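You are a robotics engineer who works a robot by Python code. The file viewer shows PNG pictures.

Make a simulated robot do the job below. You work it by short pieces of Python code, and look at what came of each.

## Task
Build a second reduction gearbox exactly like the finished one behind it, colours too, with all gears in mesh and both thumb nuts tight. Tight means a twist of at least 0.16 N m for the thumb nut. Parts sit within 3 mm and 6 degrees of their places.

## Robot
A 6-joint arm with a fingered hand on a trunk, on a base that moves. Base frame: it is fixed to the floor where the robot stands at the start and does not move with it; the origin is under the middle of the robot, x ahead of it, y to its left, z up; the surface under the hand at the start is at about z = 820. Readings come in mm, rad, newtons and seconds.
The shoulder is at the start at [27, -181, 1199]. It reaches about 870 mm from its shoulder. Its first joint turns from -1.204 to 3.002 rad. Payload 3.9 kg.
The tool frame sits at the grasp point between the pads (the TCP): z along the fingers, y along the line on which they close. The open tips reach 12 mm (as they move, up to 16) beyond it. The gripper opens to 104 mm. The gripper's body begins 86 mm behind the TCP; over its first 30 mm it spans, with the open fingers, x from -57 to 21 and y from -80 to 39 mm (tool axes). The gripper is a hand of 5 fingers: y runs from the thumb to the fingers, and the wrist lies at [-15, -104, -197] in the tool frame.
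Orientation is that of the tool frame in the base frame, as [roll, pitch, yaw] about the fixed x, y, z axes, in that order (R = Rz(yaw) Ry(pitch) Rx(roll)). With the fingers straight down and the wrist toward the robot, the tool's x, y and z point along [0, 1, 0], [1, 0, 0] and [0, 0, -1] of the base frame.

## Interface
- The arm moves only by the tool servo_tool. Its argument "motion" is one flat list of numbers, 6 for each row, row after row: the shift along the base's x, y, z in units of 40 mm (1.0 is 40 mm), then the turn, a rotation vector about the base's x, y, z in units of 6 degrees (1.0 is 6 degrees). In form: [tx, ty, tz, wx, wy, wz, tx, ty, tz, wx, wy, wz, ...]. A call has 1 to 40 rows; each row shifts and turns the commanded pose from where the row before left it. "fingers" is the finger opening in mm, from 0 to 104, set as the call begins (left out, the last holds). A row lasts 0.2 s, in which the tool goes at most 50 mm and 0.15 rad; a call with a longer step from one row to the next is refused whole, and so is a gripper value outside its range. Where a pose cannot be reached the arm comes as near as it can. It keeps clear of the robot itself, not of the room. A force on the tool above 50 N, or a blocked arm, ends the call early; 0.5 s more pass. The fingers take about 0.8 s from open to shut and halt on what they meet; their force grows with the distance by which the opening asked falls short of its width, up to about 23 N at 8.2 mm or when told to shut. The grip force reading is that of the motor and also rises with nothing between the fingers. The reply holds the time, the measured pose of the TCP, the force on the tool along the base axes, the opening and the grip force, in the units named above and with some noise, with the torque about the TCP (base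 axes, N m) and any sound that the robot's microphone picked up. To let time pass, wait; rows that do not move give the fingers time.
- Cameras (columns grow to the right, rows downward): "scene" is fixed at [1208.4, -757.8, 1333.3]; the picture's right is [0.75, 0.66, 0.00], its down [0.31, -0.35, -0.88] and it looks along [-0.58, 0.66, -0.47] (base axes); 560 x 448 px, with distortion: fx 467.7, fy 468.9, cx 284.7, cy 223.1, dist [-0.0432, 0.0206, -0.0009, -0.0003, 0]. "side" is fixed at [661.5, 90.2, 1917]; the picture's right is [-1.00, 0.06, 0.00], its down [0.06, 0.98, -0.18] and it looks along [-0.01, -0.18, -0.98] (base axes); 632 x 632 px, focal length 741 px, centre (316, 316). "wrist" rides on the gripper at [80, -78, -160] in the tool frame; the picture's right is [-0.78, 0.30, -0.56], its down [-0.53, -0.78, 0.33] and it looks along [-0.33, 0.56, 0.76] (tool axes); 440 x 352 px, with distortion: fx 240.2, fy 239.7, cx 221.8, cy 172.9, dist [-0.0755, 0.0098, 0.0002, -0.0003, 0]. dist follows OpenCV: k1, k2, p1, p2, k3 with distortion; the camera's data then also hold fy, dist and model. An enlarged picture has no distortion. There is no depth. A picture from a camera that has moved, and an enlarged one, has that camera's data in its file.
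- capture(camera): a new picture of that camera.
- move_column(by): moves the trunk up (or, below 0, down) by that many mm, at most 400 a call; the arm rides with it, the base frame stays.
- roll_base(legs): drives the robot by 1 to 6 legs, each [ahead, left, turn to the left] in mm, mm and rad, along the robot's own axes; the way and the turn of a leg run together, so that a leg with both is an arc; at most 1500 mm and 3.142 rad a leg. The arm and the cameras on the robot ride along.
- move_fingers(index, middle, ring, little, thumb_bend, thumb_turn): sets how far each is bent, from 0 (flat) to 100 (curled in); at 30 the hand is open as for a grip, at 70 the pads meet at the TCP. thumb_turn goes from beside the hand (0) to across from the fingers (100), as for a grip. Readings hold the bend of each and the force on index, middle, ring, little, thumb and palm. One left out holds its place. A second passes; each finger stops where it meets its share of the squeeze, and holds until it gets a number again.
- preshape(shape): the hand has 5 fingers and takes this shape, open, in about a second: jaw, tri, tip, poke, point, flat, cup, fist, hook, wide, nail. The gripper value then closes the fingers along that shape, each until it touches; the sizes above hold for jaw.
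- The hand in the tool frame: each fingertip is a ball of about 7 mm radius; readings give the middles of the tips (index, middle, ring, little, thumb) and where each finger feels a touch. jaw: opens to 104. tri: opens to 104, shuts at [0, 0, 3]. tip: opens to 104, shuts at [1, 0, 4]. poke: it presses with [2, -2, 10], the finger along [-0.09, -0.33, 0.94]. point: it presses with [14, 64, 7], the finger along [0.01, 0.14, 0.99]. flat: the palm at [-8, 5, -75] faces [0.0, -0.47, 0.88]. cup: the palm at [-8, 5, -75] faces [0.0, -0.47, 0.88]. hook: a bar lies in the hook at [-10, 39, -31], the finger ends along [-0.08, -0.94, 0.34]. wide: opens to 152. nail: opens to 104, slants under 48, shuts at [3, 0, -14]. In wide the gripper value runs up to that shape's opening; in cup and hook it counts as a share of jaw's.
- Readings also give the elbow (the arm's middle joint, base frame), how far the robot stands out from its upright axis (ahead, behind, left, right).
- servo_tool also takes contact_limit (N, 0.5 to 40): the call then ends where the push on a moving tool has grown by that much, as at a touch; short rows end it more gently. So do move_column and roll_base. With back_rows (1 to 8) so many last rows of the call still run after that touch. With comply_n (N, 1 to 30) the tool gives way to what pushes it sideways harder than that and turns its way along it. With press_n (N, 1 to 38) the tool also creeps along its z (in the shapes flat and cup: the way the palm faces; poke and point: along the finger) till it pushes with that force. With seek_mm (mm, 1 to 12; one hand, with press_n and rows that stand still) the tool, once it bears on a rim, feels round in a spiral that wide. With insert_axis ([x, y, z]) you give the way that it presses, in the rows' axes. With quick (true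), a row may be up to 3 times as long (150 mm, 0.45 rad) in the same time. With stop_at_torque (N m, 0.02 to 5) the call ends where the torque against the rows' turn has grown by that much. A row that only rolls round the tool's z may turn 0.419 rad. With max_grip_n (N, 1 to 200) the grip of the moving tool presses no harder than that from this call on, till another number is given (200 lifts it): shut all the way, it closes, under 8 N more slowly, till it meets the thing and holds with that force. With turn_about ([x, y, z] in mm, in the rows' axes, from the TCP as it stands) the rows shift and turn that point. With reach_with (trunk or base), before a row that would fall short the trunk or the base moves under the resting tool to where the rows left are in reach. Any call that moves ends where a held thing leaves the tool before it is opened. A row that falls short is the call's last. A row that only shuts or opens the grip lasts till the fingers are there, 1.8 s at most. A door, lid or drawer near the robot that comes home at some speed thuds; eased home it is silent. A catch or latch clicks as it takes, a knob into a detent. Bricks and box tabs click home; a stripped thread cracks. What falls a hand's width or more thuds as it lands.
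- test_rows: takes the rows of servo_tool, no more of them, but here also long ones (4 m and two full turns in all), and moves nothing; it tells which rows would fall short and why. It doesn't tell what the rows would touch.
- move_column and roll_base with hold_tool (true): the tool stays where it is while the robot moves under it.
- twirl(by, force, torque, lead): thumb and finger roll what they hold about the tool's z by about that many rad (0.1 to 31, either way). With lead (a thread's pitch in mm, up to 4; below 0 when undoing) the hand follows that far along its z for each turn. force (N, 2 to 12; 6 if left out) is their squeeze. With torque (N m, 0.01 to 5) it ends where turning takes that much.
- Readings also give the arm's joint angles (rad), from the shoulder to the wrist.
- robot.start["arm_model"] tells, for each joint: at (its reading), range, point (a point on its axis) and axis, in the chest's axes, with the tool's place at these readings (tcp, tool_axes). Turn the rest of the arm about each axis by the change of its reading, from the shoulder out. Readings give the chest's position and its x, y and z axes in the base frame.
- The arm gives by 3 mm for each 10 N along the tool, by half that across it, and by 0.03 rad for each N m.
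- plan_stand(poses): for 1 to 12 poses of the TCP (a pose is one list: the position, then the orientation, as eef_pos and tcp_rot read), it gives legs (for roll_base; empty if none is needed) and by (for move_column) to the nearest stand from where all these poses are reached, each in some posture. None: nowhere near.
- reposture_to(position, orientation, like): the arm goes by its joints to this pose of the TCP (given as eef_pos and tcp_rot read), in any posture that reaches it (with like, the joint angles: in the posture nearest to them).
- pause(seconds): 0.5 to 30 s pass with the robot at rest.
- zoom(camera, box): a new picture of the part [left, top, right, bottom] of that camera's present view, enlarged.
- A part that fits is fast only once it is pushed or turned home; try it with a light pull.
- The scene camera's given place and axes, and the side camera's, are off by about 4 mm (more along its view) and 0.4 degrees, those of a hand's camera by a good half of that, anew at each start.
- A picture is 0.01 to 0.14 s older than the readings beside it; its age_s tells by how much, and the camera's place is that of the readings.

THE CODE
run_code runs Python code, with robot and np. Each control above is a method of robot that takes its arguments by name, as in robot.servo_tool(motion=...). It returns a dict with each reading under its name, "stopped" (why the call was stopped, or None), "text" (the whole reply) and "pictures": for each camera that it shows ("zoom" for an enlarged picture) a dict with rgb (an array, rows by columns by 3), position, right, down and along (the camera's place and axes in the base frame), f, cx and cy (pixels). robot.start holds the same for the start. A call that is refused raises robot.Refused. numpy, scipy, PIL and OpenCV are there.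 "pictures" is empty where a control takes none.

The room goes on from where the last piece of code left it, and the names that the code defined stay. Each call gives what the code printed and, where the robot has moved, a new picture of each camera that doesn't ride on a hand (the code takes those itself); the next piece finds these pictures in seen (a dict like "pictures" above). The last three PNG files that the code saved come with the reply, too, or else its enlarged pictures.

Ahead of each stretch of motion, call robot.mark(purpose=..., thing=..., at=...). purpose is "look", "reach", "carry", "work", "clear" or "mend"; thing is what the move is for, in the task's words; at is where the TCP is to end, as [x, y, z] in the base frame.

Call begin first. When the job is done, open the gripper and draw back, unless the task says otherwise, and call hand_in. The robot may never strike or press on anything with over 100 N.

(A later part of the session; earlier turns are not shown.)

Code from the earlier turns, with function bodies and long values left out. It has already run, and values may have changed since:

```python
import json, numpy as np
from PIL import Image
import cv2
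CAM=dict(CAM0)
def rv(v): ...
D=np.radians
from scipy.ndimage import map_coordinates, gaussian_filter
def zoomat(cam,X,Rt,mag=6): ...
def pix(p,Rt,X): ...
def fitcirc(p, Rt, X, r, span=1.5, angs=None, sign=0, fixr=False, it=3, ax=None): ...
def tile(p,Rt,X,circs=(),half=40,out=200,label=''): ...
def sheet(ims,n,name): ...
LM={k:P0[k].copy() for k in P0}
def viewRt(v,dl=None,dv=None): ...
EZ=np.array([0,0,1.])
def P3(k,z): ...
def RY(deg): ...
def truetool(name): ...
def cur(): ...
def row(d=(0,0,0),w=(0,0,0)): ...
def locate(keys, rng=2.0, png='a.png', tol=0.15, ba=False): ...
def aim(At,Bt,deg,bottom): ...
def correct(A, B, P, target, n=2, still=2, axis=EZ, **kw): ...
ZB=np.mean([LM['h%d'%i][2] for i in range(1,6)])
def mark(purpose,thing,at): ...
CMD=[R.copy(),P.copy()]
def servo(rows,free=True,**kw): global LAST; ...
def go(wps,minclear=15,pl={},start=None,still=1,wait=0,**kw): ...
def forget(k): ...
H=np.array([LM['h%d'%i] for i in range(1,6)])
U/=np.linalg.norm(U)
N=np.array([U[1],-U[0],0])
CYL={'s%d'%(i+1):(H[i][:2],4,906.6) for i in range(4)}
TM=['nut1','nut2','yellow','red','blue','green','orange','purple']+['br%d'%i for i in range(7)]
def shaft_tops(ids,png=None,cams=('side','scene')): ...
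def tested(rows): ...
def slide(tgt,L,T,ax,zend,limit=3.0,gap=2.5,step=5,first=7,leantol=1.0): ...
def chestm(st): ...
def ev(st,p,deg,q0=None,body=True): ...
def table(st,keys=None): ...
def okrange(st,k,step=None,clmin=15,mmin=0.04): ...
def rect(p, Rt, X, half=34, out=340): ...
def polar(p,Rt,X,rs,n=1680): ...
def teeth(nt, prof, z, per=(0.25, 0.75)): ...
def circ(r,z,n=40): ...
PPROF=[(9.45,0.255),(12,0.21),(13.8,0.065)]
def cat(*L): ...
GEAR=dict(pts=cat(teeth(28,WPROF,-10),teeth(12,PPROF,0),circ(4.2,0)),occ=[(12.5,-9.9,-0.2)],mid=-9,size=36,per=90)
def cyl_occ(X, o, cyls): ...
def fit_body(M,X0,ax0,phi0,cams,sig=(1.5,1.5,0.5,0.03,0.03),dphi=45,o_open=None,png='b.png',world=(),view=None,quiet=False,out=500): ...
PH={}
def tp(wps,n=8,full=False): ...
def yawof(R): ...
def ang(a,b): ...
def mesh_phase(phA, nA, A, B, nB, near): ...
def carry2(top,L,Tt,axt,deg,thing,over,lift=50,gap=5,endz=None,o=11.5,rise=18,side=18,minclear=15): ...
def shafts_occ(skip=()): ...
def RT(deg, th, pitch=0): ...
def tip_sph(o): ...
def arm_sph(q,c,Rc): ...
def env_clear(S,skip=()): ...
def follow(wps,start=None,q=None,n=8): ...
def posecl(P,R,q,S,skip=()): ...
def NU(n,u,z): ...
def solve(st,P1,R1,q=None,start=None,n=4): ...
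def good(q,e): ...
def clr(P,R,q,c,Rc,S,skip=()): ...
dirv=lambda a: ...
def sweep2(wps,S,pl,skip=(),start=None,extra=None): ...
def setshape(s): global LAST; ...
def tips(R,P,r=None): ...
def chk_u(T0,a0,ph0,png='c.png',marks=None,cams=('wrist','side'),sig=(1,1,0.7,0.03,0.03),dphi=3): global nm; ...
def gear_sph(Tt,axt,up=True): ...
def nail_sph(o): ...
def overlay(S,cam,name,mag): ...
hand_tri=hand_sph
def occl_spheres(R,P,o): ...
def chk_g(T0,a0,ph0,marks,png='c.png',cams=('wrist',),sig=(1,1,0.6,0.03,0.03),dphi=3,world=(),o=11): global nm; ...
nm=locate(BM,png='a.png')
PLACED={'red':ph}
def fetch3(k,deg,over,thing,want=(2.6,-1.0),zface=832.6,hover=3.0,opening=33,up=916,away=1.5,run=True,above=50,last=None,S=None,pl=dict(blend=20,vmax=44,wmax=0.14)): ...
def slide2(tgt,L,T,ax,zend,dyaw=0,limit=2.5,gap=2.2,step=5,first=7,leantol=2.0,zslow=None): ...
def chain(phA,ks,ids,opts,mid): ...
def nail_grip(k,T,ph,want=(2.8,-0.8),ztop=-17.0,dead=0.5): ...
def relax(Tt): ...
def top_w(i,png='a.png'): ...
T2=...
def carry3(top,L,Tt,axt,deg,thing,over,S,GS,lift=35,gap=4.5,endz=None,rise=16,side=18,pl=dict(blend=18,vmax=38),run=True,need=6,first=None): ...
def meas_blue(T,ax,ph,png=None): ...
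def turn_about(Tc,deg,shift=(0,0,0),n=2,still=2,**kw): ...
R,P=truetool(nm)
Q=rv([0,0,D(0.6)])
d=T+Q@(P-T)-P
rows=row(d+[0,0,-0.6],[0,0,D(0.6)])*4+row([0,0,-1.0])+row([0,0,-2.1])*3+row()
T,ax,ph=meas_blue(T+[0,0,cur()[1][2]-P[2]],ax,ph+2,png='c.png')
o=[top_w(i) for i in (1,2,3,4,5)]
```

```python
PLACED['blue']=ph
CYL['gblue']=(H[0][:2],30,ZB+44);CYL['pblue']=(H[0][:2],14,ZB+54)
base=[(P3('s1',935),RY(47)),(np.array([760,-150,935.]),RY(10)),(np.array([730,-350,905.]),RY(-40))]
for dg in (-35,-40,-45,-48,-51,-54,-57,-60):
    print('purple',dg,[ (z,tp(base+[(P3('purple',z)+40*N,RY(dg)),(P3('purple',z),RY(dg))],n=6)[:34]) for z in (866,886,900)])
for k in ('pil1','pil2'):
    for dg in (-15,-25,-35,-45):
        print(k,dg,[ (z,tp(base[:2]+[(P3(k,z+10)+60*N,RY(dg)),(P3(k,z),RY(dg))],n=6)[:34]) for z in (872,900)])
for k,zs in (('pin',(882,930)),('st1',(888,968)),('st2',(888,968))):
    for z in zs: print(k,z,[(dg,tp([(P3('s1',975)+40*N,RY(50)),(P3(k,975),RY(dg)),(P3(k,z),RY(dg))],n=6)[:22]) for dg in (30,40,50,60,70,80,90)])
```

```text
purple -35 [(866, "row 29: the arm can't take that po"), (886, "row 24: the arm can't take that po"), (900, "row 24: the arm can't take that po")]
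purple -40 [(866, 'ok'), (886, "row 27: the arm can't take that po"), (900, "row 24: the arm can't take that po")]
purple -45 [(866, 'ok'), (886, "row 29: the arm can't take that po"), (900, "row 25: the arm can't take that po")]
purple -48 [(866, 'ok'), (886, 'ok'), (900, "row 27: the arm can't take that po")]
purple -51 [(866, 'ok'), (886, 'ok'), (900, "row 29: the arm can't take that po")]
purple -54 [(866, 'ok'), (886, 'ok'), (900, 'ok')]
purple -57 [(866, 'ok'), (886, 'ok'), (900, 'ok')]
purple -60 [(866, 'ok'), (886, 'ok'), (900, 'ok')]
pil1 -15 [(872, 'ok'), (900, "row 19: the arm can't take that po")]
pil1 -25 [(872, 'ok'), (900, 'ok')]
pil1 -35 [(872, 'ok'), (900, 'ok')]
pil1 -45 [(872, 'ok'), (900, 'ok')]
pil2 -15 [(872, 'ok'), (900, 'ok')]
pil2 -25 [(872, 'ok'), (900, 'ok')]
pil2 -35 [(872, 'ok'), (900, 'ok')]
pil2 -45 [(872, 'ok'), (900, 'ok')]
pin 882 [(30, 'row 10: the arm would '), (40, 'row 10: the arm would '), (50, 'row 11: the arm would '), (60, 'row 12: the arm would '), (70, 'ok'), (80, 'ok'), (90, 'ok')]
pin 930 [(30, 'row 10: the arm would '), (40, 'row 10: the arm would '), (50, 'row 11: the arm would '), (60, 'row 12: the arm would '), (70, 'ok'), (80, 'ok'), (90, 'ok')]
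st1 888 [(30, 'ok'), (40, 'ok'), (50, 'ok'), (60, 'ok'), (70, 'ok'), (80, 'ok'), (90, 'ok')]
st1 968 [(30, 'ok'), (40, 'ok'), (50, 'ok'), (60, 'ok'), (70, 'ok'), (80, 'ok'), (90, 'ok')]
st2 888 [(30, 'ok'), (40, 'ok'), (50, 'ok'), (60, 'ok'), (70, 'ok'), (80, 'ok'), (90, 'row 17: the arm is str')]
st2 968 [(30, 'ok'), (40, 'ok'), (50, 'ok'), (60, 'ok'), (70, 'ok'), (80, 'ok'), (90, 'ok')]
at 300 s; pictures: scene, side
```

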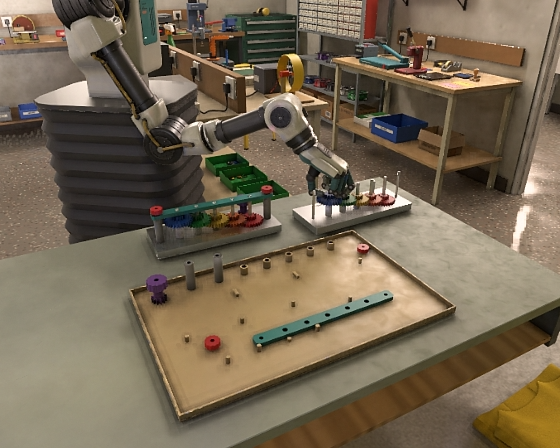

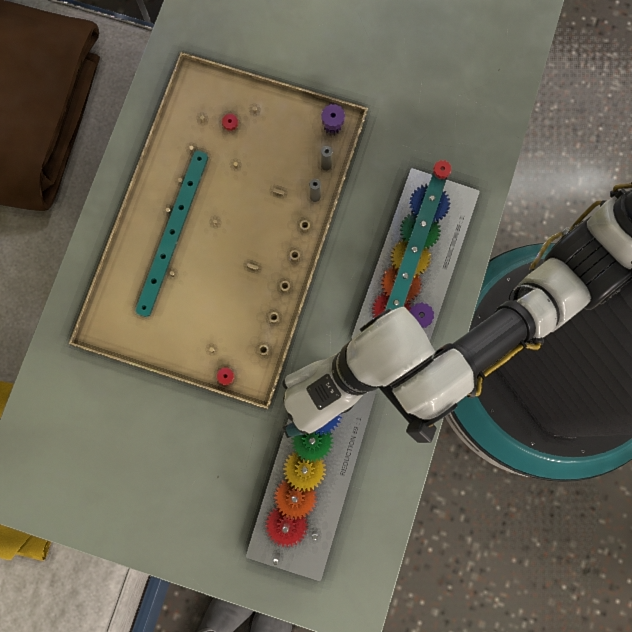

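```python
p=zoomat('side',LM['purple'],CAM['side']);rs_=np.arange(13,20,0.04);pl_=polar(p,CAM['side'],LM['purple'],rs_,n=1440)
a=np.arange(1440)*2*np.pi/1440;ch=pl_[...,2]-pl_[...,1]
g=np.gradient(gaussian_filter(pl_.sum(2),(3,1)),axis=0);gc=-np.gradient(gaussian_filter(ch,(3,1)),axis=0);redge=rs_[gc.argmax(0)]
m=(a>D(190))&(a<D(350));F=[abs((redge[m]-redge[m].mean())@np.exp(1j*k*a[m])) for k in range(8,24)];print('flutes',8+np.argmax(F),redge[m].min(),redge[m].max())
im=np.clip(pl_[::-1]*1.6,0,255).astype(np.uint8);Image.fromarray(cv2.resize(im,(1440,350))).save('a.png')
p=zoomat('scene',LM['purple']-[0,0,22],CAM['scene']);Rt=CAM['scene'];e=np.cross(EZ,LM['purple']-Rt[1]);e/=np.linalg.norm(e)
gz=np.arange(850,-50,-1)*0.06+820;gx=np.arange(-400,400)*0.06;Q=np.array([LM['purple'][0],LM['purple'][1],0])+gx[None,:,None]*e+gz[:,None,None]*EZ
uv=pix(p,Rt,Q.reshape(-1,3)).reshape(len(gz),len(gx),2).astype(np.float32);im=cv2.remap(p['rgb'],uv[...,0],uv[...,1],cv2.INTER_CUBIC);im=np.clip(im*1.7,0,255).astype(np.uint8)
for h in range(0,46,4):
    y=int((gz[0]-824.6-h)/0.06);cv2.line(im,(0,y),(25,y),(255,255,0));cv2.putText(im,str(h),(28,y+4),0,0.45,(255,255,0));cv2.line(im,(395,y),(405,y),(255,255,0))
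Image.fromarray(im).save('b.png')
print(np.round(redge[m][::6],1))
```

```text
flutes 14 16.71999999999992 18.07999999999989
[17.  17.1 17.4 17.6 17.8 18.  18.  17.9 18.  17.9 17.6 17.3 17.  16.8 16.7 16.7 16.7 16.8 16.9 17.2 17.5 17.8 18.  18.  18.  18.  18.  17.7 17.4 17.  16.8
 16.8 16.8 16.8 16.8 16.9 17.2 17.5 17.8 18.  18.  18.  18.  18.  17.8 17.5 17.2 16.9 16.8 16.8 16.8 16.8 16.9 17.2 17.4 17.8 18.  18.1 18.  18.  18.  17.8
 17.5 17.2 17.  16.8 16.8 16.8 16.8 16.9 17.1 17.3 17.6 17.9 18.  18.  18.  17.9 17.8 17.5 17.1 16.9 16.8 16.8 16.8 16.7 16.8 17.  17.4 17.6 17.9 18.  18.
 18.  18.  17.9 17.8 17.6 17.4 17.3 17.1 17.  16.9 16.8 17.  17.3 17.6]
at 300 s; pictures: a.png, b.png
```

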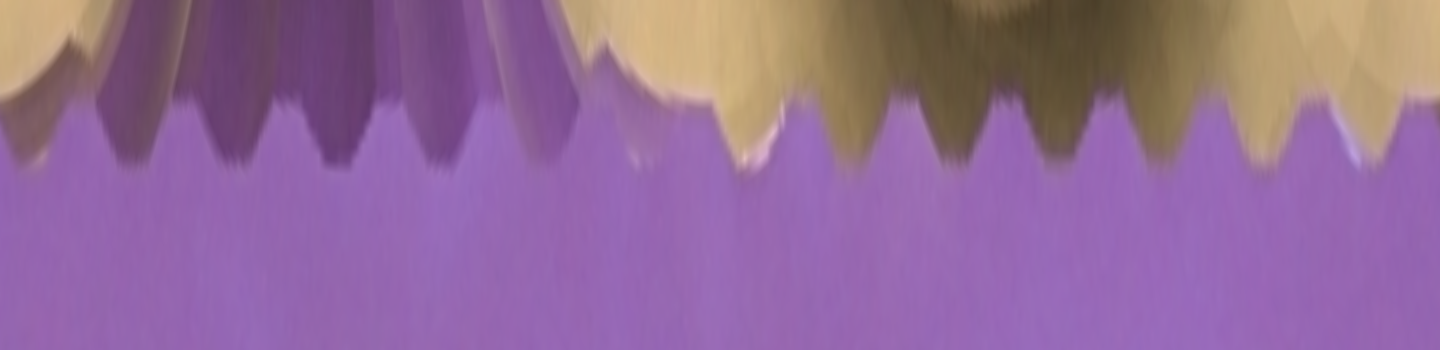

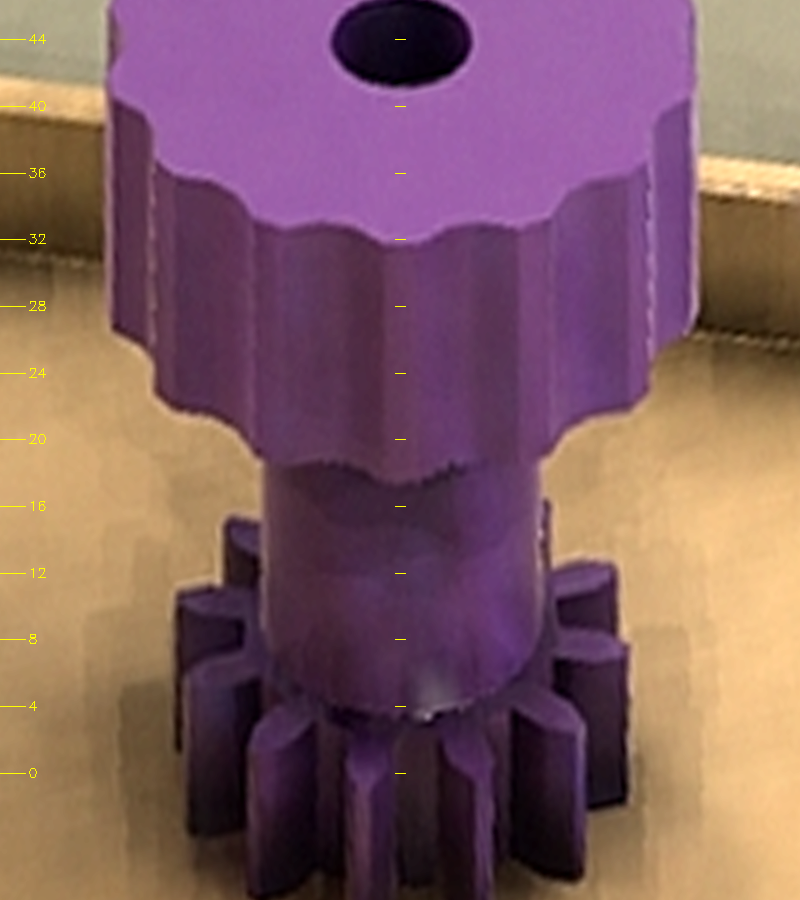

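```python
KPROF=[(16.8,0.39),(18.0,0.135)]
def shiftz(L,dz): return L[0]+[0,0,dz],L[1]
KN=dict(pts=cat(teeth(14,KPROF,0),circ(4.2,0)),occ=[],mid=-15,size=32)
KP=dict(pts=cat(teeth(12,PPROF,-35),circ(4.2,0)),occ=[(17.8,-14,-0.2),(8.6,-34.8,-14)],mid=-20,size=32)
Tk,ak,phk=fit_body(KN,LM['purple'],EZ,20,('side','scene'),sig=(0.5,0.5,0.3,0.005,0.005),dphi=5,png='a.png')
Tk,ak,php=fit_body(KP,LM['purple'],EZ,0,('side','scene'),sig=(0.3,0.3,0.2,0.003,0.003),dphi=15,png='b.png')
print([(k,round(phk+k*360/14,2),round((phk+k*360/14-php+15)%30-15,2)) for k in range(7)])
```

```text
top [ 605.33 -397.39  868.55] lean [-0.12  0.  ] phase 20.08 sd [0.02 0.02 0.02] [0.09 0.09 0.12] scores [(np.float64(14.38), 20.4), (np.float64(14.37), 20.3), (np.float64(14.35), 20.3), (np.float64(14.33), 20.4), (np.float64(14.33), 20.3)]
    top [ 605.35 -397.35  868.66] lean [0.05 0.02] phase 8.26 sd [0.03 0.02 0.02] [0.06 0.06 0.12] scores [(np.float64(13.38), 8.4), (np.float64(13.34), 8.5), (np.float64(13.34), 8.4), (np.float64(13.34), 8.1), (np.float64(13.27), 8.5)]
[(0, 20.08, 11.82), (1, 45.8, 7.53), (2, 71.51, 3.25), (3, 97.22, -1.04), (4, 122.94, -5.33), (5, 148.65, -9.61), (6, 174.37, -13.9)]
at 300 s; pictures: a.png, b.png
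```

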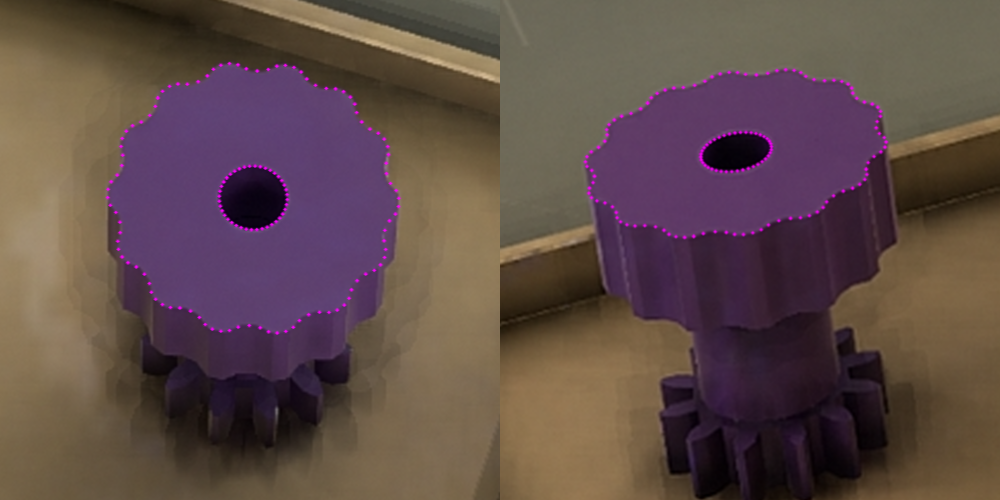

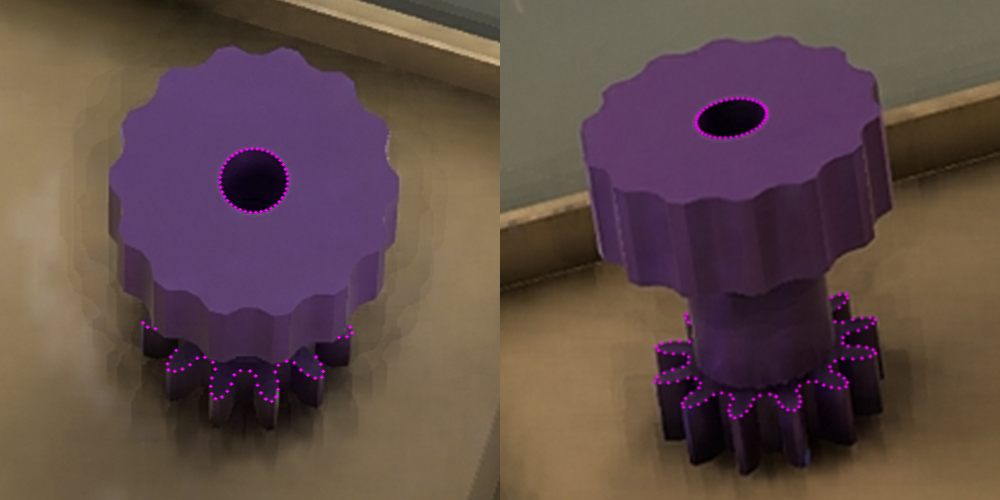

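```python
Qk=rv([0,0,D(11.82)]);kt=teeth(14,KPROF,0)
PURP=dict(pts=cat((kt[0]@Qk.T,kt[1]@Qk.T),circ(4.2,0),teeth(12,PPROF,-35)),occ=[(17.8,-14,-0.2),(8.6,-34.8,-14)],mid=-20,size=34)
PH['purple']=8.26
R,P=CMD
mark('clear','blue gear',P+[0,0,60])
wps=[(P+[0,0,10]-0.8*R[:,0],R),(np.r_[P[:2],940]+25*N-20*U,R)]
wps=[(P+[0,0,10]-0.8*R[:,0],R),(np.r_[P[:2],925]-0.8*R[:,0],R),(np.r_[P[:2],942]+30*N-30*U,RY(44))]
sweep2(wps,nail_sph(16),dict(blend=14,vmax=36),skip=['s1','spc1','gblue','pblue'])
r=go(wps,pl=dict(blend=14,vmax=36),wait=1,still=0,fingers=32)
setshape('tri');HS=hand_tri
def tri_sph(o): return np.r_[hand_tri(o),[(-13,-45,-125,35),(-13,-73,-156,36),(83,-82,-167,23),(50,-80,-160,10),(-29,30,-58,12),(-46,24,-62,11)]]
Rg=RY(-55);G=P3('purple',865.3)-Rg@[0.3,-0.3,0]
wps=[(np.array([760,-150,935.]),RY(5)),(np.array([715,-365,905.]),RY(-45)),(G+[0,0,24]+12*N,Rg),(G,Rg)]
plp=dict(blend=16,vmax=44,wmax=0.14)
sweep2(wps,tri_sph(22),plp,skip=['purple'])
```

```text
6 hand (10.6, 'pgreen', 1, 0) arm (95.7, 'model', 14, 5) qmin [ 0.35 -0.11  1.63 -0.16 -1.52  0.07] qmax [ 0.42 -0.    1.75 -0.09 -1.32  0.13] dq 0.08 every row is in reach
t 302.1 stop None pos [673.7, 6.5, 941.3] F [-0.2, 0.4, 0.2] T [0.0, 0.01, -0.01] gap 31.9 grip 0.0 ff [0.0, 0.0, 0.0, 0.0, 0.0, 0.1]
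    ["joints allow a turn about the tool's z of: [1.745, -1.745]"]
    meas-cmd [ 0.98  0.6  -0.69] [-1.05  2.97  3.24]
   rows 7 margin 0.29 clear 96 off [ 0.98  0.6  -0.69] [-1.05  2.97  3.24]
t 303.0 stop None pos [673.8, 6.1, 941.5] F [-0.6, 0.8, -0.5] T [0.03, -0.02, -0.01] gap 97.5 grip 0.1 ff [0.0, 0.1, 0.1, 0.1, 0.0, 0.0]
[[8.0, 58.2, 2.9], [-8.5, 53.7, 3.9], [-25.2, -7.5, -56.5], [-35.9, -8.2, -62.5], [1.2, -58.9, 2.7]]
18 hand (14.0, 'pil1', 1, 14) arm (45.6, 'model', 14, 8) qmin [-0.33  0.    1.55 -0.14 -1.81  0.14] qmax [ 0.44  1.02  1.91  0.41 -1.51  2.15] dq 0.25 every row is in reach
at 303 s; pictures: scene, side
```

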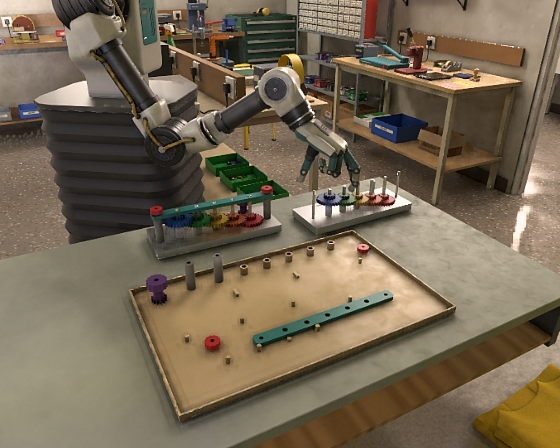

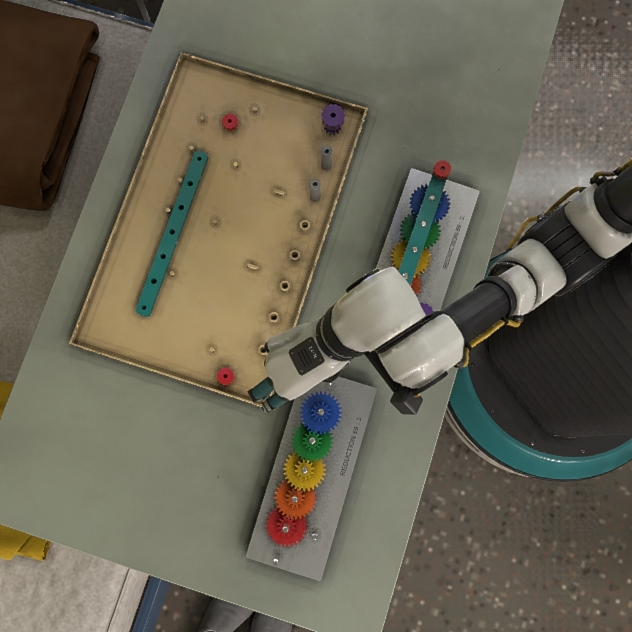

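```python
CYL['purple']=(LM['purple'][:2],18,868.7)
wps=[(np.array([760,-150,935.]),RY(5)),(np.array([715,-365,905.]),RY(-45)),(G+[0,0,29]+2*N,Rg),(G,Rg)]
plp=dict(blend=11,vmax=44,wmax=0.14)
sweep2(wps,tri_sph(24),plp)
mark('reach','purple knob',G)
r=go(wps,pl=plp,still=2,fingers=48,minclear=10);print(r['fingertips'])
def chk_p(T0,a0,ph0,marks,png='c.png',cams=('wrist',),sig=(1,1,0.6,0.03,0.03),dphi=3,world=(),o=14):
    global nm
    nm=locate(marks,png=None);forget(0);R,P=truetool(nm)
    T,ax,ph=fit_body(PURP,T0,a0,ph0,cams,sig=sig,dphi=dphi,o_open=o,png=png,out=550,world=world)
    print('    in tool',R.T@(T-P),R.T@ax,'psi %.2f'%(ph-yawof(R)));return T,ax,ph
T,ax,ph=chk_p(LM['purple'],EZ,PH['purple'],[m for m in TM if m!='purple']+['pil1'],sig=(0.8,0.8,0.3,0.005,0.005),dphi=2,o=24)
shaft_tops([1,2,3,4,5])
T5,a5,PLACED['red']=fit_body(GEAR,P3('h5',ZB+18),EZ,PLACED['red']+3,('side','scene'),sig=(0.4,0.4,0.3,0.01,0.01),dphi=12,world=shafts_occ()+[(H[3][0],H[3][1],30.5,ZB+9,ZB+17)],png='a.png',out=450)
```

```text
18 hand (6.0, 'purple', 4, 17) arm (45.7, 'model', 14, 8) qmin [-0.38  0.    1.55 -0.14 -1.82  0.14] qmax [ 0.44  1.07  1.95  0.46 -1.51  2.21] dq 0.28 every row is in reach
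t 307.8 stop None pos [606.1, -396.9, 863.6] F [-0.6, -0.6, 0.5] T [0.0, -0.02, -0.01] gap 47.5 grip 0.0 ff [0.0, 0.0, 0.1, 0.1, 0.0, 0.0]
    ['mean force: [-0.46, 0.09, 0.06]', "joints allow a turn about the tool's z of: [0.349, -0.175]"]
    meas-cmd [ 1.31  1.02 -0.84] [-2.34  0.16  2.1 ]
   rows 20 margin 0.19 clear 45 off [ 1.31  1.02 -0.84] [-2.34  0.16  2.1 ]
[[8.9, 30.8, 4.5], [-8.6, 30.8, 3.8], [-25.1, -6.4, -55.4], [-35.9, -8.2, -62.5], [-0.5, -32.0, 3.3]]
   view w111 ['nut1'] d [ 2.2   0.16  0.85 -0.33  1.17  0.21] res mm 0.01
    top [ 605.32 -397.41  868.7 ] lean [ 0.12 -0.08] phase 8.38 sd [0.05 0.08 0.13] [0.08 0.08 0.15] scores [(np.float64(5.95), 8.7), (np.float64(5.95), 8.5), (np.float64(5.94), 8.4), (np.float64(5.94), 8.5), (np.float64(5.91), 8.6)]
    in tool [ 0.61 -0.39 -2.76] [-0.  0. -1.] psi 63.30
shaft 1 top off [ 0.26 -0.12] z tri 906.6
shaft 2 top off [0.23 0.04] z tri 906.5
shaft 3 top off [-1.11  0.6 ] z tri 906.6
shaft 4 top off [ 0.1  -0.16] z tri 906.5
shaft 5 top off [ 0.29 -0.1 ] z tri 906.6
    top [710.74 197.25 858.44] lean [-0.31 -0.05] phase 11.42 sd [0.01 0.01 0.02] [0.05 0.05 0.02] scores [(np.float64(15.98), 11.5), (np.float64(15.97), 11.5), (np.float64(15.91), 11.4), (np.float64(15.87), 11.5), (np.float64(15.79), 11.4)]
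at 308 s; pictures: scene, side, c.png, a.png
```

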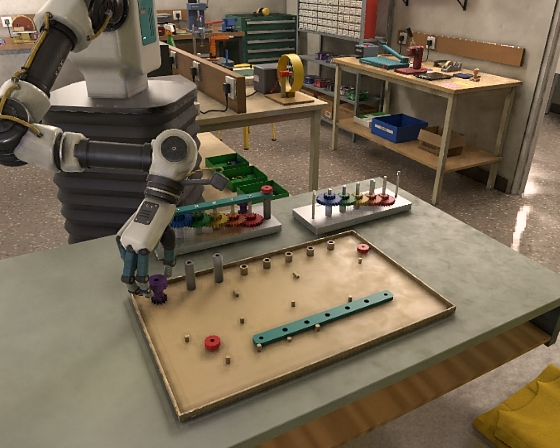

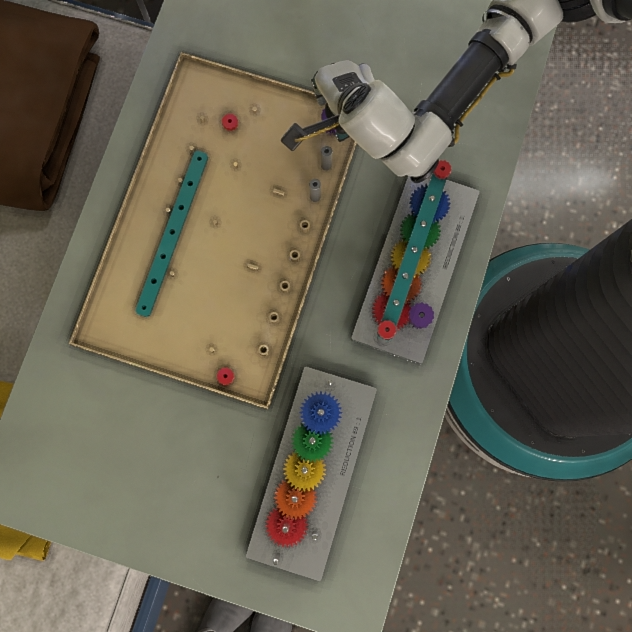

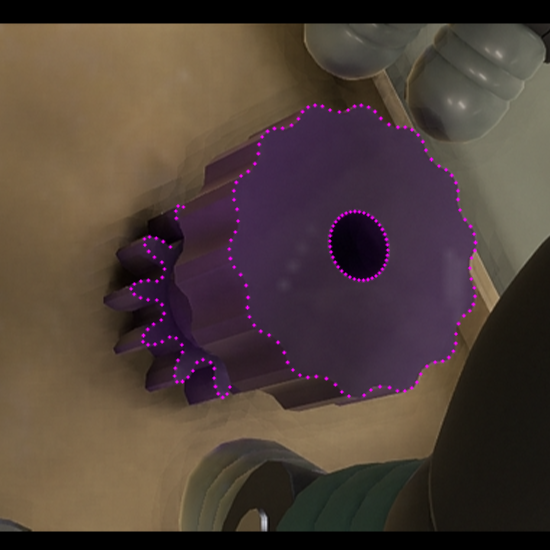

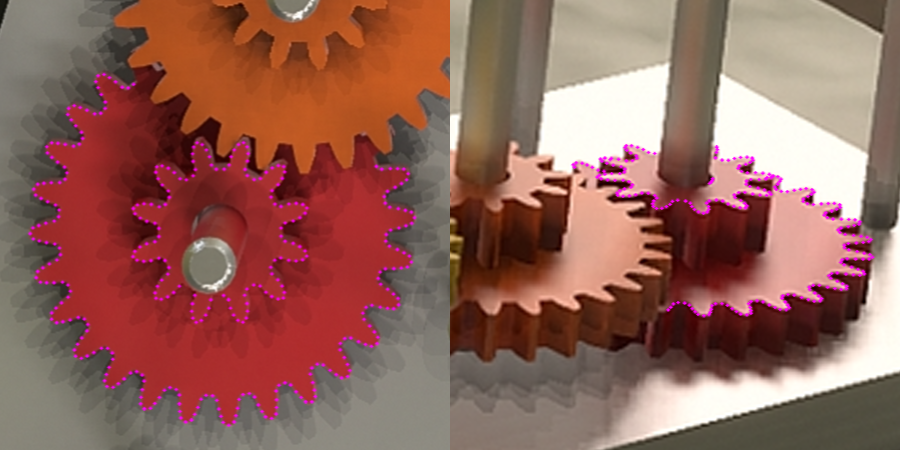

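```python
r=servo(row()*4,fingers=0,max_grip_n=5);print(r['fingertips'],r.get('touch'))
TM.remove('purple');CYL.pop('purple')
T,ax,ph=chk_p(T,EZ,ph,TM,sig=(1.2,1.2,0.3,0.02,0.02),dphi=8,o=16)
R,P=truetool(nm);Tt,axt,psi=R.T@(T-P),R.T@ax,ph-yawof(R)
dgo=mesh_phase(PLACED['red'],28,T5,LM['pin'],12,psi+85)-psi;print('place yaw',dgo)
for dg in (dgo-30,dgo,dgo+30):
    Ph,Rh=aim(Tt-44*axt,Tt,dg,P3('pin',ZB));S=tri_sph(20)
    print(round(dg,1),min(env_clear(np.c_[Ph+[0,0,h]+S[:,:3]@Rh.T,S[:,3]],skip=['pin']) for h in range(0,50,5)),tp([(P3('orange',900),RY(-50)),(np.array([760,-150,945.]),RY(5)),(P3('h2',975)+40*N,RY(min(dg,70))),(Ph+[0,0,85],Rh),(Ph,Rh)],n=7))
```

```text
t 309.8 stop None pos [606.0, -397.1, 863.6] F [-0.7, 0.5, -0.5] T [0.0, -0.02, 0.01] gap 28.8 grip 4.5 ff [2.7, 2.3, 0.0, 0.0, 4.8, 0.1]
    ['mean force: [-0.03, -0.14, 0.15]', 'touch: [[7.7, 16.4, 5.1], [-7.6, 16.6, 3.7], -, -, [1.3, -16.5, 3.0]]', "joints allow a turn about the tool's z of: [0.349, -0.175]"]
    meas-cmd [ 0.87  0.6  -0.65] [-3.09 -0.02  1.68]
[[7.9, 21.8, 4.4], [-9.1, 21.1, 3.5], [-24.6, -7.2, -62.5], [-36.0, -6.9, -69.1], [0.0, -23.6, 3.0]] [[7.7, 16.4, 5.1], [-7.6, 16.6, 3.7], None, None, [1.3, -16.5, 3.0]]
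   view w112 ['nut1'] d [ 1.61  0.23  0.82 -0.38  1.09  0.16] res mm 0.01
    top [ 605.33 -397.08  868.81] lean [0.22 0.13] phase 8.19 sd [0.05 0.09 0.15] [0.09 0.09 0.17] scores [(np.float64(6.5), 8.6), (np.float64(6.49), 7.9), (np.float64(6.48), 9.1), (np.float64(6.48), 8.4), (np.float64(6.46), 8.0)]
    in tool [ 0.41 -0.55 -3.24] [ 0.  0. -1.] psi 63.10
place yaw 97.48878112948739
67.5 (-0.8, 's5', 12) ok
97.5 (9.7, 'st2', 12) ok
127.5 (5.7, 'st2', 13) row 32: the arm is stretched; short by 12.0 mm and 0.0 rad; the last pose is in reach with the
at 310 s; pictures: scene, side, c.png
```

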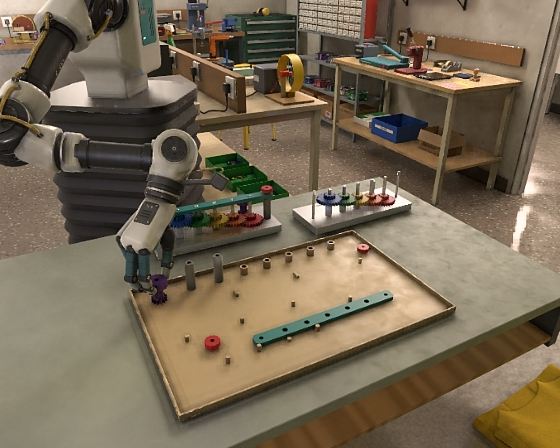

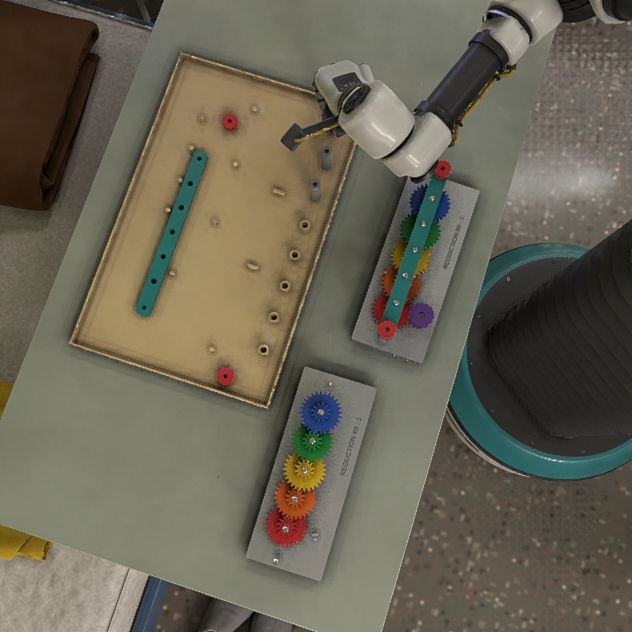

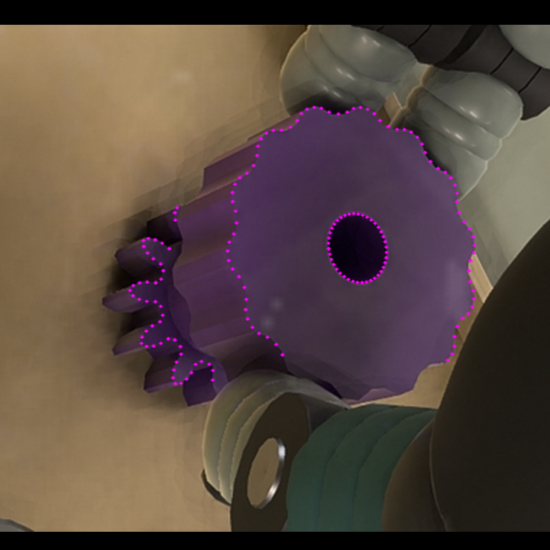

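```python
def body_sph(Tt,axt,secs):
    e1=np.cross(axt,[0,1,0]);e1/=np.linalg.norm(e1);e2=np.cross(axt,e1);S=[]
    for (dep,rad,rs_) in secs:
        if rad<=rs_: S.append(np.r_[Tt-dep*axt,rs_])
        else: S+=[np.r_[Tt-dep*axt+(rad-rs_)*(np.cos(a)*e1+np.sin(a)*e2),rs_] for a in np.arange(12)*np.pi/6]
    return np.array(S)
PS=body_sph(Tt,axt,[(7,18.5,6),(22,9,9),(40,14.5,4)])
Ph,Rh=aim(Tt-44*axt,Tt,dgo,LM['pin']+[0,0,5]);R,P=CMD
wps=[(P+[0,0,21]+2*N,R),(np.array([700,-400,902.]),RY(-48)),(np.array([765,-190,935.]),RY(5)),(np.array([740,20,970.]),RY(58)),(np.array([690,165,975.]),RY(88)),(Ph+[0,0,34],Rh),(Ph,Rh)]
plp=dict(blend=15,vmax=42,wmax=0.14)
sweep2(wps,tri_sph(16),plp);sweep2(wps,PS,plp)
```

```text
26 hand (23.2, 'pil1', 2, 0) arm (50.7, 'model', 13, 9) qmin [-0.32 -0.17  0.98 -0.04 -1.8  -0.68] qmax [ 0.88  1.01  1.92  0.4  -1.34  2.14] dq 0.21 every row is in reach
26 hand (6.9, 'pin', 14, 25) arm (50.7, 'model', 13, 9) qmin [-0.32 -0.17  0.98 -0.04 -1.8  -0.68] qmax [ 0.88  1.01  1.92  0.4  -1.34  2.14] dq 0.21 every row is in reach
at 310 s; pictures: scene, side
```

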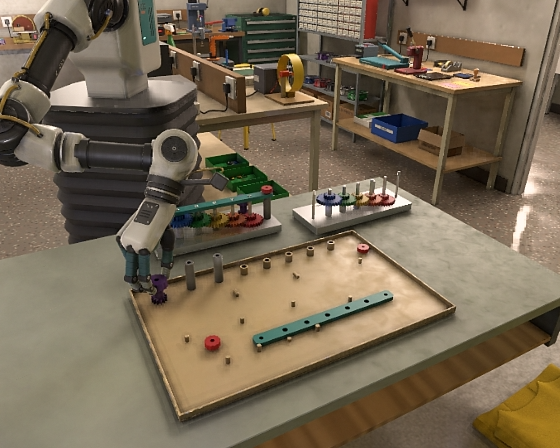

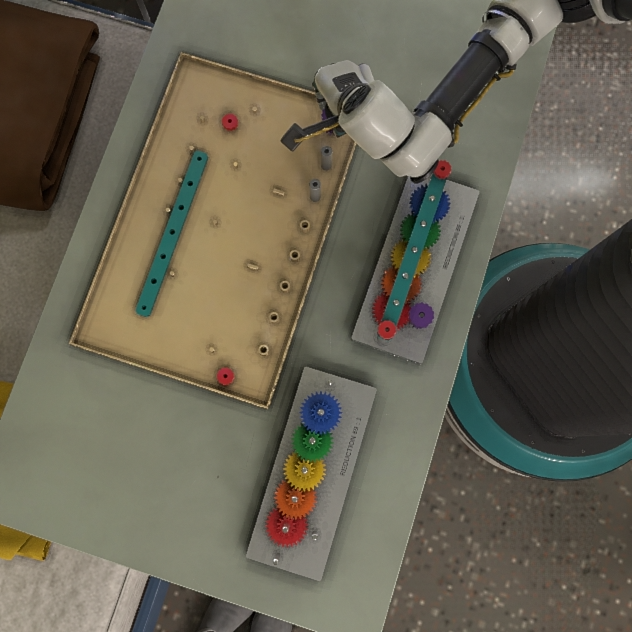

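```python
mark('carry','purple knob',np.r_[Ph[:2],ZB+41])
r=go(wps,pl=plp,still=2,minclear=10);print(r['fingertips'],r.get('touch'))
R,P=cur()
T,ax,ph=chk_p(P+R@Tt,R@axt,psi+yawof(R),['s4','s5','s2','st2'],cams=('wrist','scene'),sig=(1.2,1.2,0.7,0.04,0.04),dphi=4,o=16,world=shafts_occ(['pin']))
want=mesh_phase(PLACED['red'],28,T5,LM['pin'],12,ph)
print('off',LM['pin']-(T-44*ax),np.degrees(ax[:2]),'phase error',ph-want)
```

```text
t 316.3 stop None pos [672.7, 210.0, 927.6] F [0.0, 0.2, -0.6] T [-0.01, -0.01, 0.0] gap 28.3 grip 5.9 ff [2.2, 2.2, 0.0, 0.0, 4.6, 0.0]
    ['mean force: [-0.06, 0.32, -0.21]', 'touch: [[7.6, 17.3, 3.8], [-7.5, 16.3, 3.9], -, -, [0.6, -17.0, 2.6]]', "joints allow a turn about the tool's z of: [0.524, -0.524]"]
    meas-cmd [ 0.45 -1.5   1.72] [ 3.12 -2.3   1.04]
   rows 28 margin 0.21 clear 50 off [ 0.45 -1.5   1.72] [ 3.12 -2.3   1.04]
[[9.2, 22.3, 4.2], [-9.1, 21.1, 3.5], [-25.1, -4.1, -64.0], [-36.1, -5.8, -69.3], [0.0, -23.6, 3.0]] [[7.6, 17.3, 3.8], [-7.5, 16.3, 3.9], None, None, [0.6, -17.0, 2.6]]
   view w113 no marks
    top [673.39 210.84 931.17] lean [-0.93  1.18] phase 161.11 sd [0.02 0.03 0.02] [0.06 0.06 0.13] scores [(np.float64(12.8), 160.8), (np.float64(12.66), 159.9), (np.float64(12.66), 161.7), (np.float64(12.64), 160.8), (np.float64(12.59), 162.0)]
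    in tool [ 0.69 -0.08 -2.89] [ 0.02  0.02 -1.  ] psi 63.59
off [-1.68  1.5  -6.73] [-0.93  1.18] phase error 0.5191122877918133
at 316 s; pictures: scene, side, c.png
```

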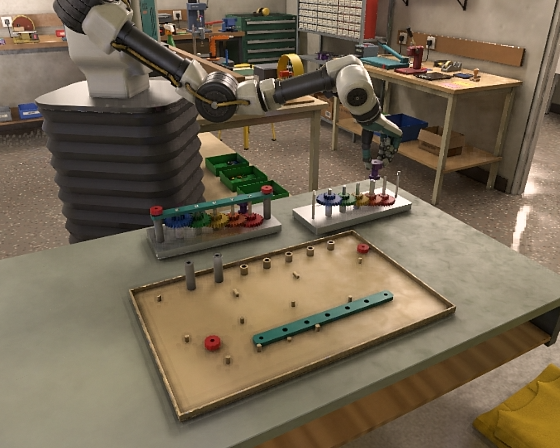

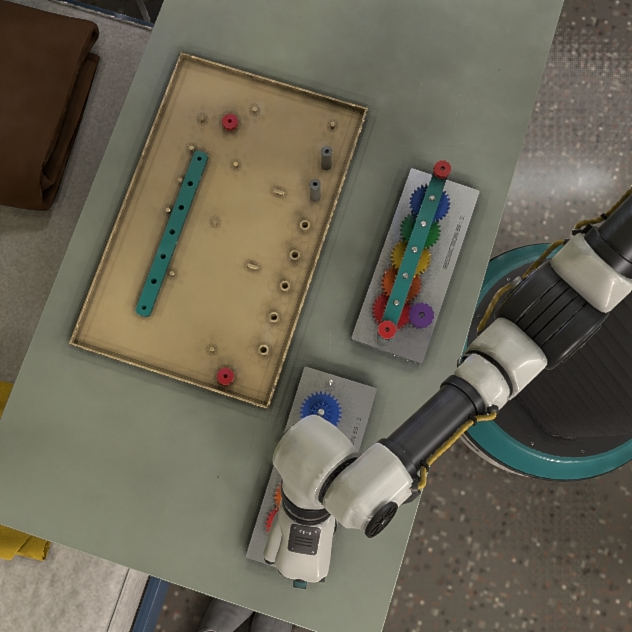

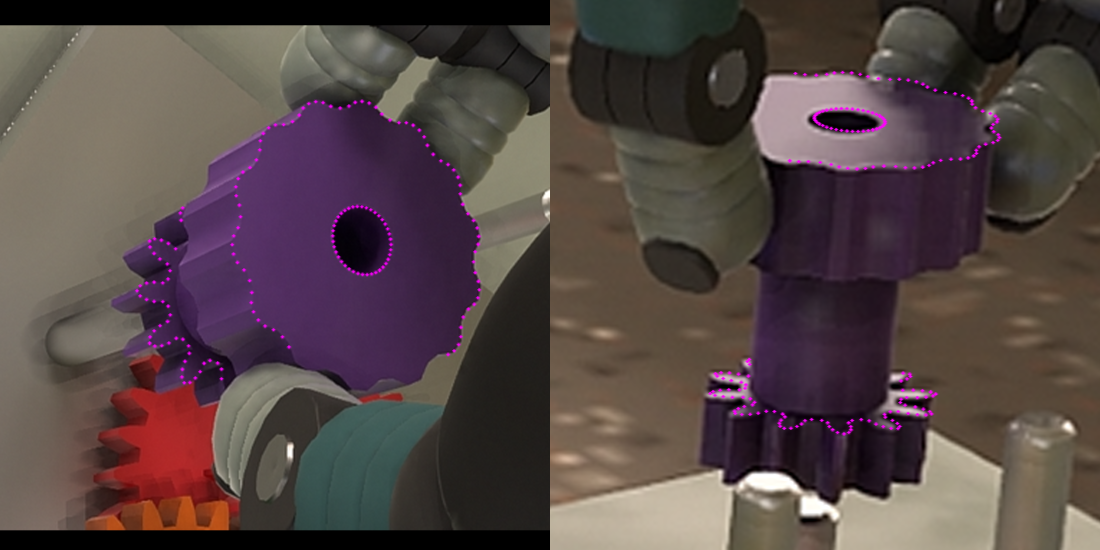

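```python
occ=shafts_occ()+[(H[3][0],H[3][1],30.5,ZB+9,ZB+17),(T[0],T[1],18.5,T[2]-14,T[2]),(T[0],T[1],14,T[2]-44,T[2]-14)]
Tw,_,phw=fit_body(GEAR,T5,EZ,PLACED['red'],('wrist',),sig=(1.2,1.2,0.05,0.002,0.002),dphi=0.5,o_open=16,world=occ,png='a.png')
print('view offset from red',Tw-T5,phw-PLACED['red'])
Rt=viewRt(nm);X0=P3('pin',ZB);p=zoomat('wrist',X0+[0,0,10],Rt)
a0=np.degrees(np.arctan2(*(Rt[1]-X0)[[1,0]]));X,r_,e=fitcirc(p,Rt,X0,4.0,span=1.5,angs=np.arange(a0-80,a0+81,4),fixr=True);print('pin foot offset',X-X0,e)
Image.fromarray(tile(p,Rt,X,[(X,4.0)],half=60,out=400)).save('b.png')
Tw2,aw2,_=fit_body(PURP,T,ax,ph,('wrist',),sig=(1,1,0.5,0.02,0.02),dphi=1,o_open=16,png=None);print(Tw2-44*aw2)
```

```text
top [711.77 197.48 858.44] lean [-0.07  0.06] phase 11.45 sd [0.05 0.05 0.05] [0.14 0.13 0.11] scores [(np.float64(5.72), 11.4), (np.float64(5.71), 11.3)]
view offset from red [1.03 0.23 0.  ] 0.02888156716560708
pin foot offset [0.9 0.3 0. ] 0.07143877206452612
    top [673.47 210.91 931.15] lean [-1.11  1.06] phase 161.38 sd [0.09 0.06 0.16] [0.09 0.09 0.17] scores [(np.float64(6.19), 161.8), (np.float64(6.16), 161.4), (np.float64(6.16), 161.2)]
[674.33 210.1  887.16]
at 316 s; pictures: a.png, b.png
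```

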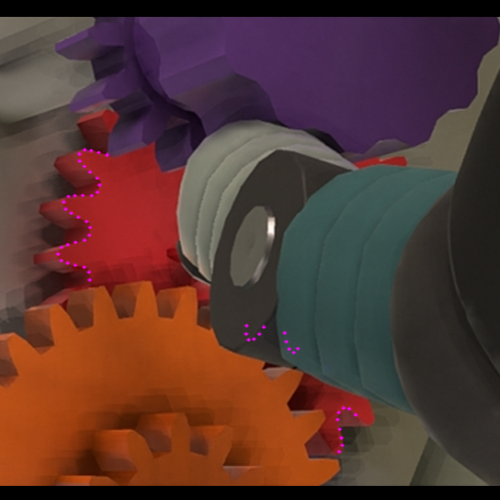

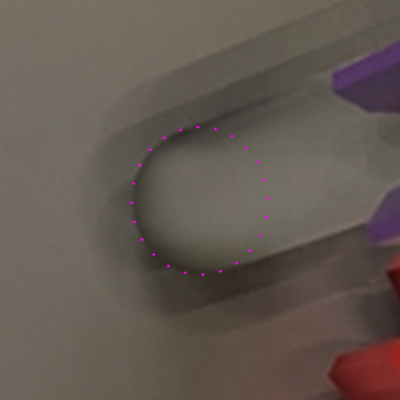

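```python
R,P=truetool(nm);A=T-44*ax
r=correct(A,T,P,LM['pin']+[0.45,-0.1,2.3])
def pin_foot():
    Rt=viewRt(nm);X0=P3('pin',ZB);p=zoomat('wrist',X0+[0,0,10],Rt)
    a0=np.degrees(np.arctan2(*(Rt[1]-X0)[[1,0]]));X,r_,e=fitcirc(p,Rt,X0,4.0,span=1.8,angs=np.arange(a0-80,a0+81,4),fixr=True);print('pin foot offset',X-X0,e);return X-X0
Tt,axt=R.T@(T-P),R.T@ax;R,P=cur()
T,ax,ph=chk_p(P+R@Tt,R@axt,ph,['s4','s5','s2','st2'],cams=('wrist','scene'),sig=(1.2,1.2,0.7,0.03,0.03),dphi=3,o=16,world=shafts_occ(['pin']))
ef=pin_foot();Tw2,aw2,_=fit_body(PURP,T,ax,ph,('wrist',),sig=(1,1,0.5,0.02,0.02),dphi=1,o_open=16,png=None)
Ts,as_,_=fit_body(PURP,T,ax,ph,('scene',),sig=(0.5,0.5,0.5,0.005,0.005),dphi=1,o_open=16,png=None,world=shafts_occ(['pin']))
print('off joint',LM['pin']-(T-44*ax),'wrist rel. foot',LM['pin']+ef-(Tw2-44*aw2),'scene',LM['pin']-(Ts-44*as_),np.degrees(ax[:2]),'phase error',ph-want)
```

```text
correct by [-0.57  0.56 -4.43] [1.18 0.93 0.  ]
t 317.2 stop None pos [671.8, 210.3, 922.3] F [0.1, 0.4, -0.8] T [0.02, 0.03, 0.02] gap 28.1 grip 5.1 ff [2.7, 1.8, 0.1, 0.1, 4.6, 0.1]
    ['mean force: [-0.12, 0.0, 0.14]', 'touch: [[8.2, 16.9, 3.9], [-7.3, 15.5, 4.3], -, -, [1.3, -17.3, 3.2]]', "joints allow a turn about the tool's z of: [0.524, -0.349]"]
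    meas-cmd [-0.15 -1.25 -0.46] [-0.71 -1.06  1.27]
   view w114 no marks
    top [671.6  210.65 925.29] lean [-0.23 -0.7 ] phase 161.48 sd [0.02 0.03 0.02] [0.05 0.06 0.13] scores [(np.float64(13.45), 161.4), (np.float64(13.42), 161.7), (np.float64(13.39), 162.1), (np.float64(13.37), 161.9), (np.float64(13.32), 161.1)]
    in tool [ 1.17 -0.89 -4.07] [ 0.02  0.01 -1.  ] psi 63.94
pin foot offset [0.04 0.18 0.  ] 0.05166738103265489
    top [672.24 211.07 924.06] lean [-0.11 -0.47] phase 161.22 sd [0.1  0.07 0.17] [0.09 0.09 0.17] scores [(np.float64(6.01), 160.8), (np.float64(6.0), 160.9), (np.float64(5.88), 160.1)]
    top [671.55 210.96 925.25] lean [-0.21 -0.53] phase 161.31 sd [0.22 0.41 0.18] [0.08 0.07 0.2 ] scores [(np.float64(7.38), 160.5), (np.float64(7.38), 160.6), (np.float64(7.38), 160.5)]
off joint [ 0.65  0.26 -0.84] wrist rel. foot [0.14 0.19 0.39] scene [ 0.71  0.08 -0.8 ] [-0.23 -0.7 ] phase error 0.8882960365347685
at 317 s; pictures: scene, side, c.png
```

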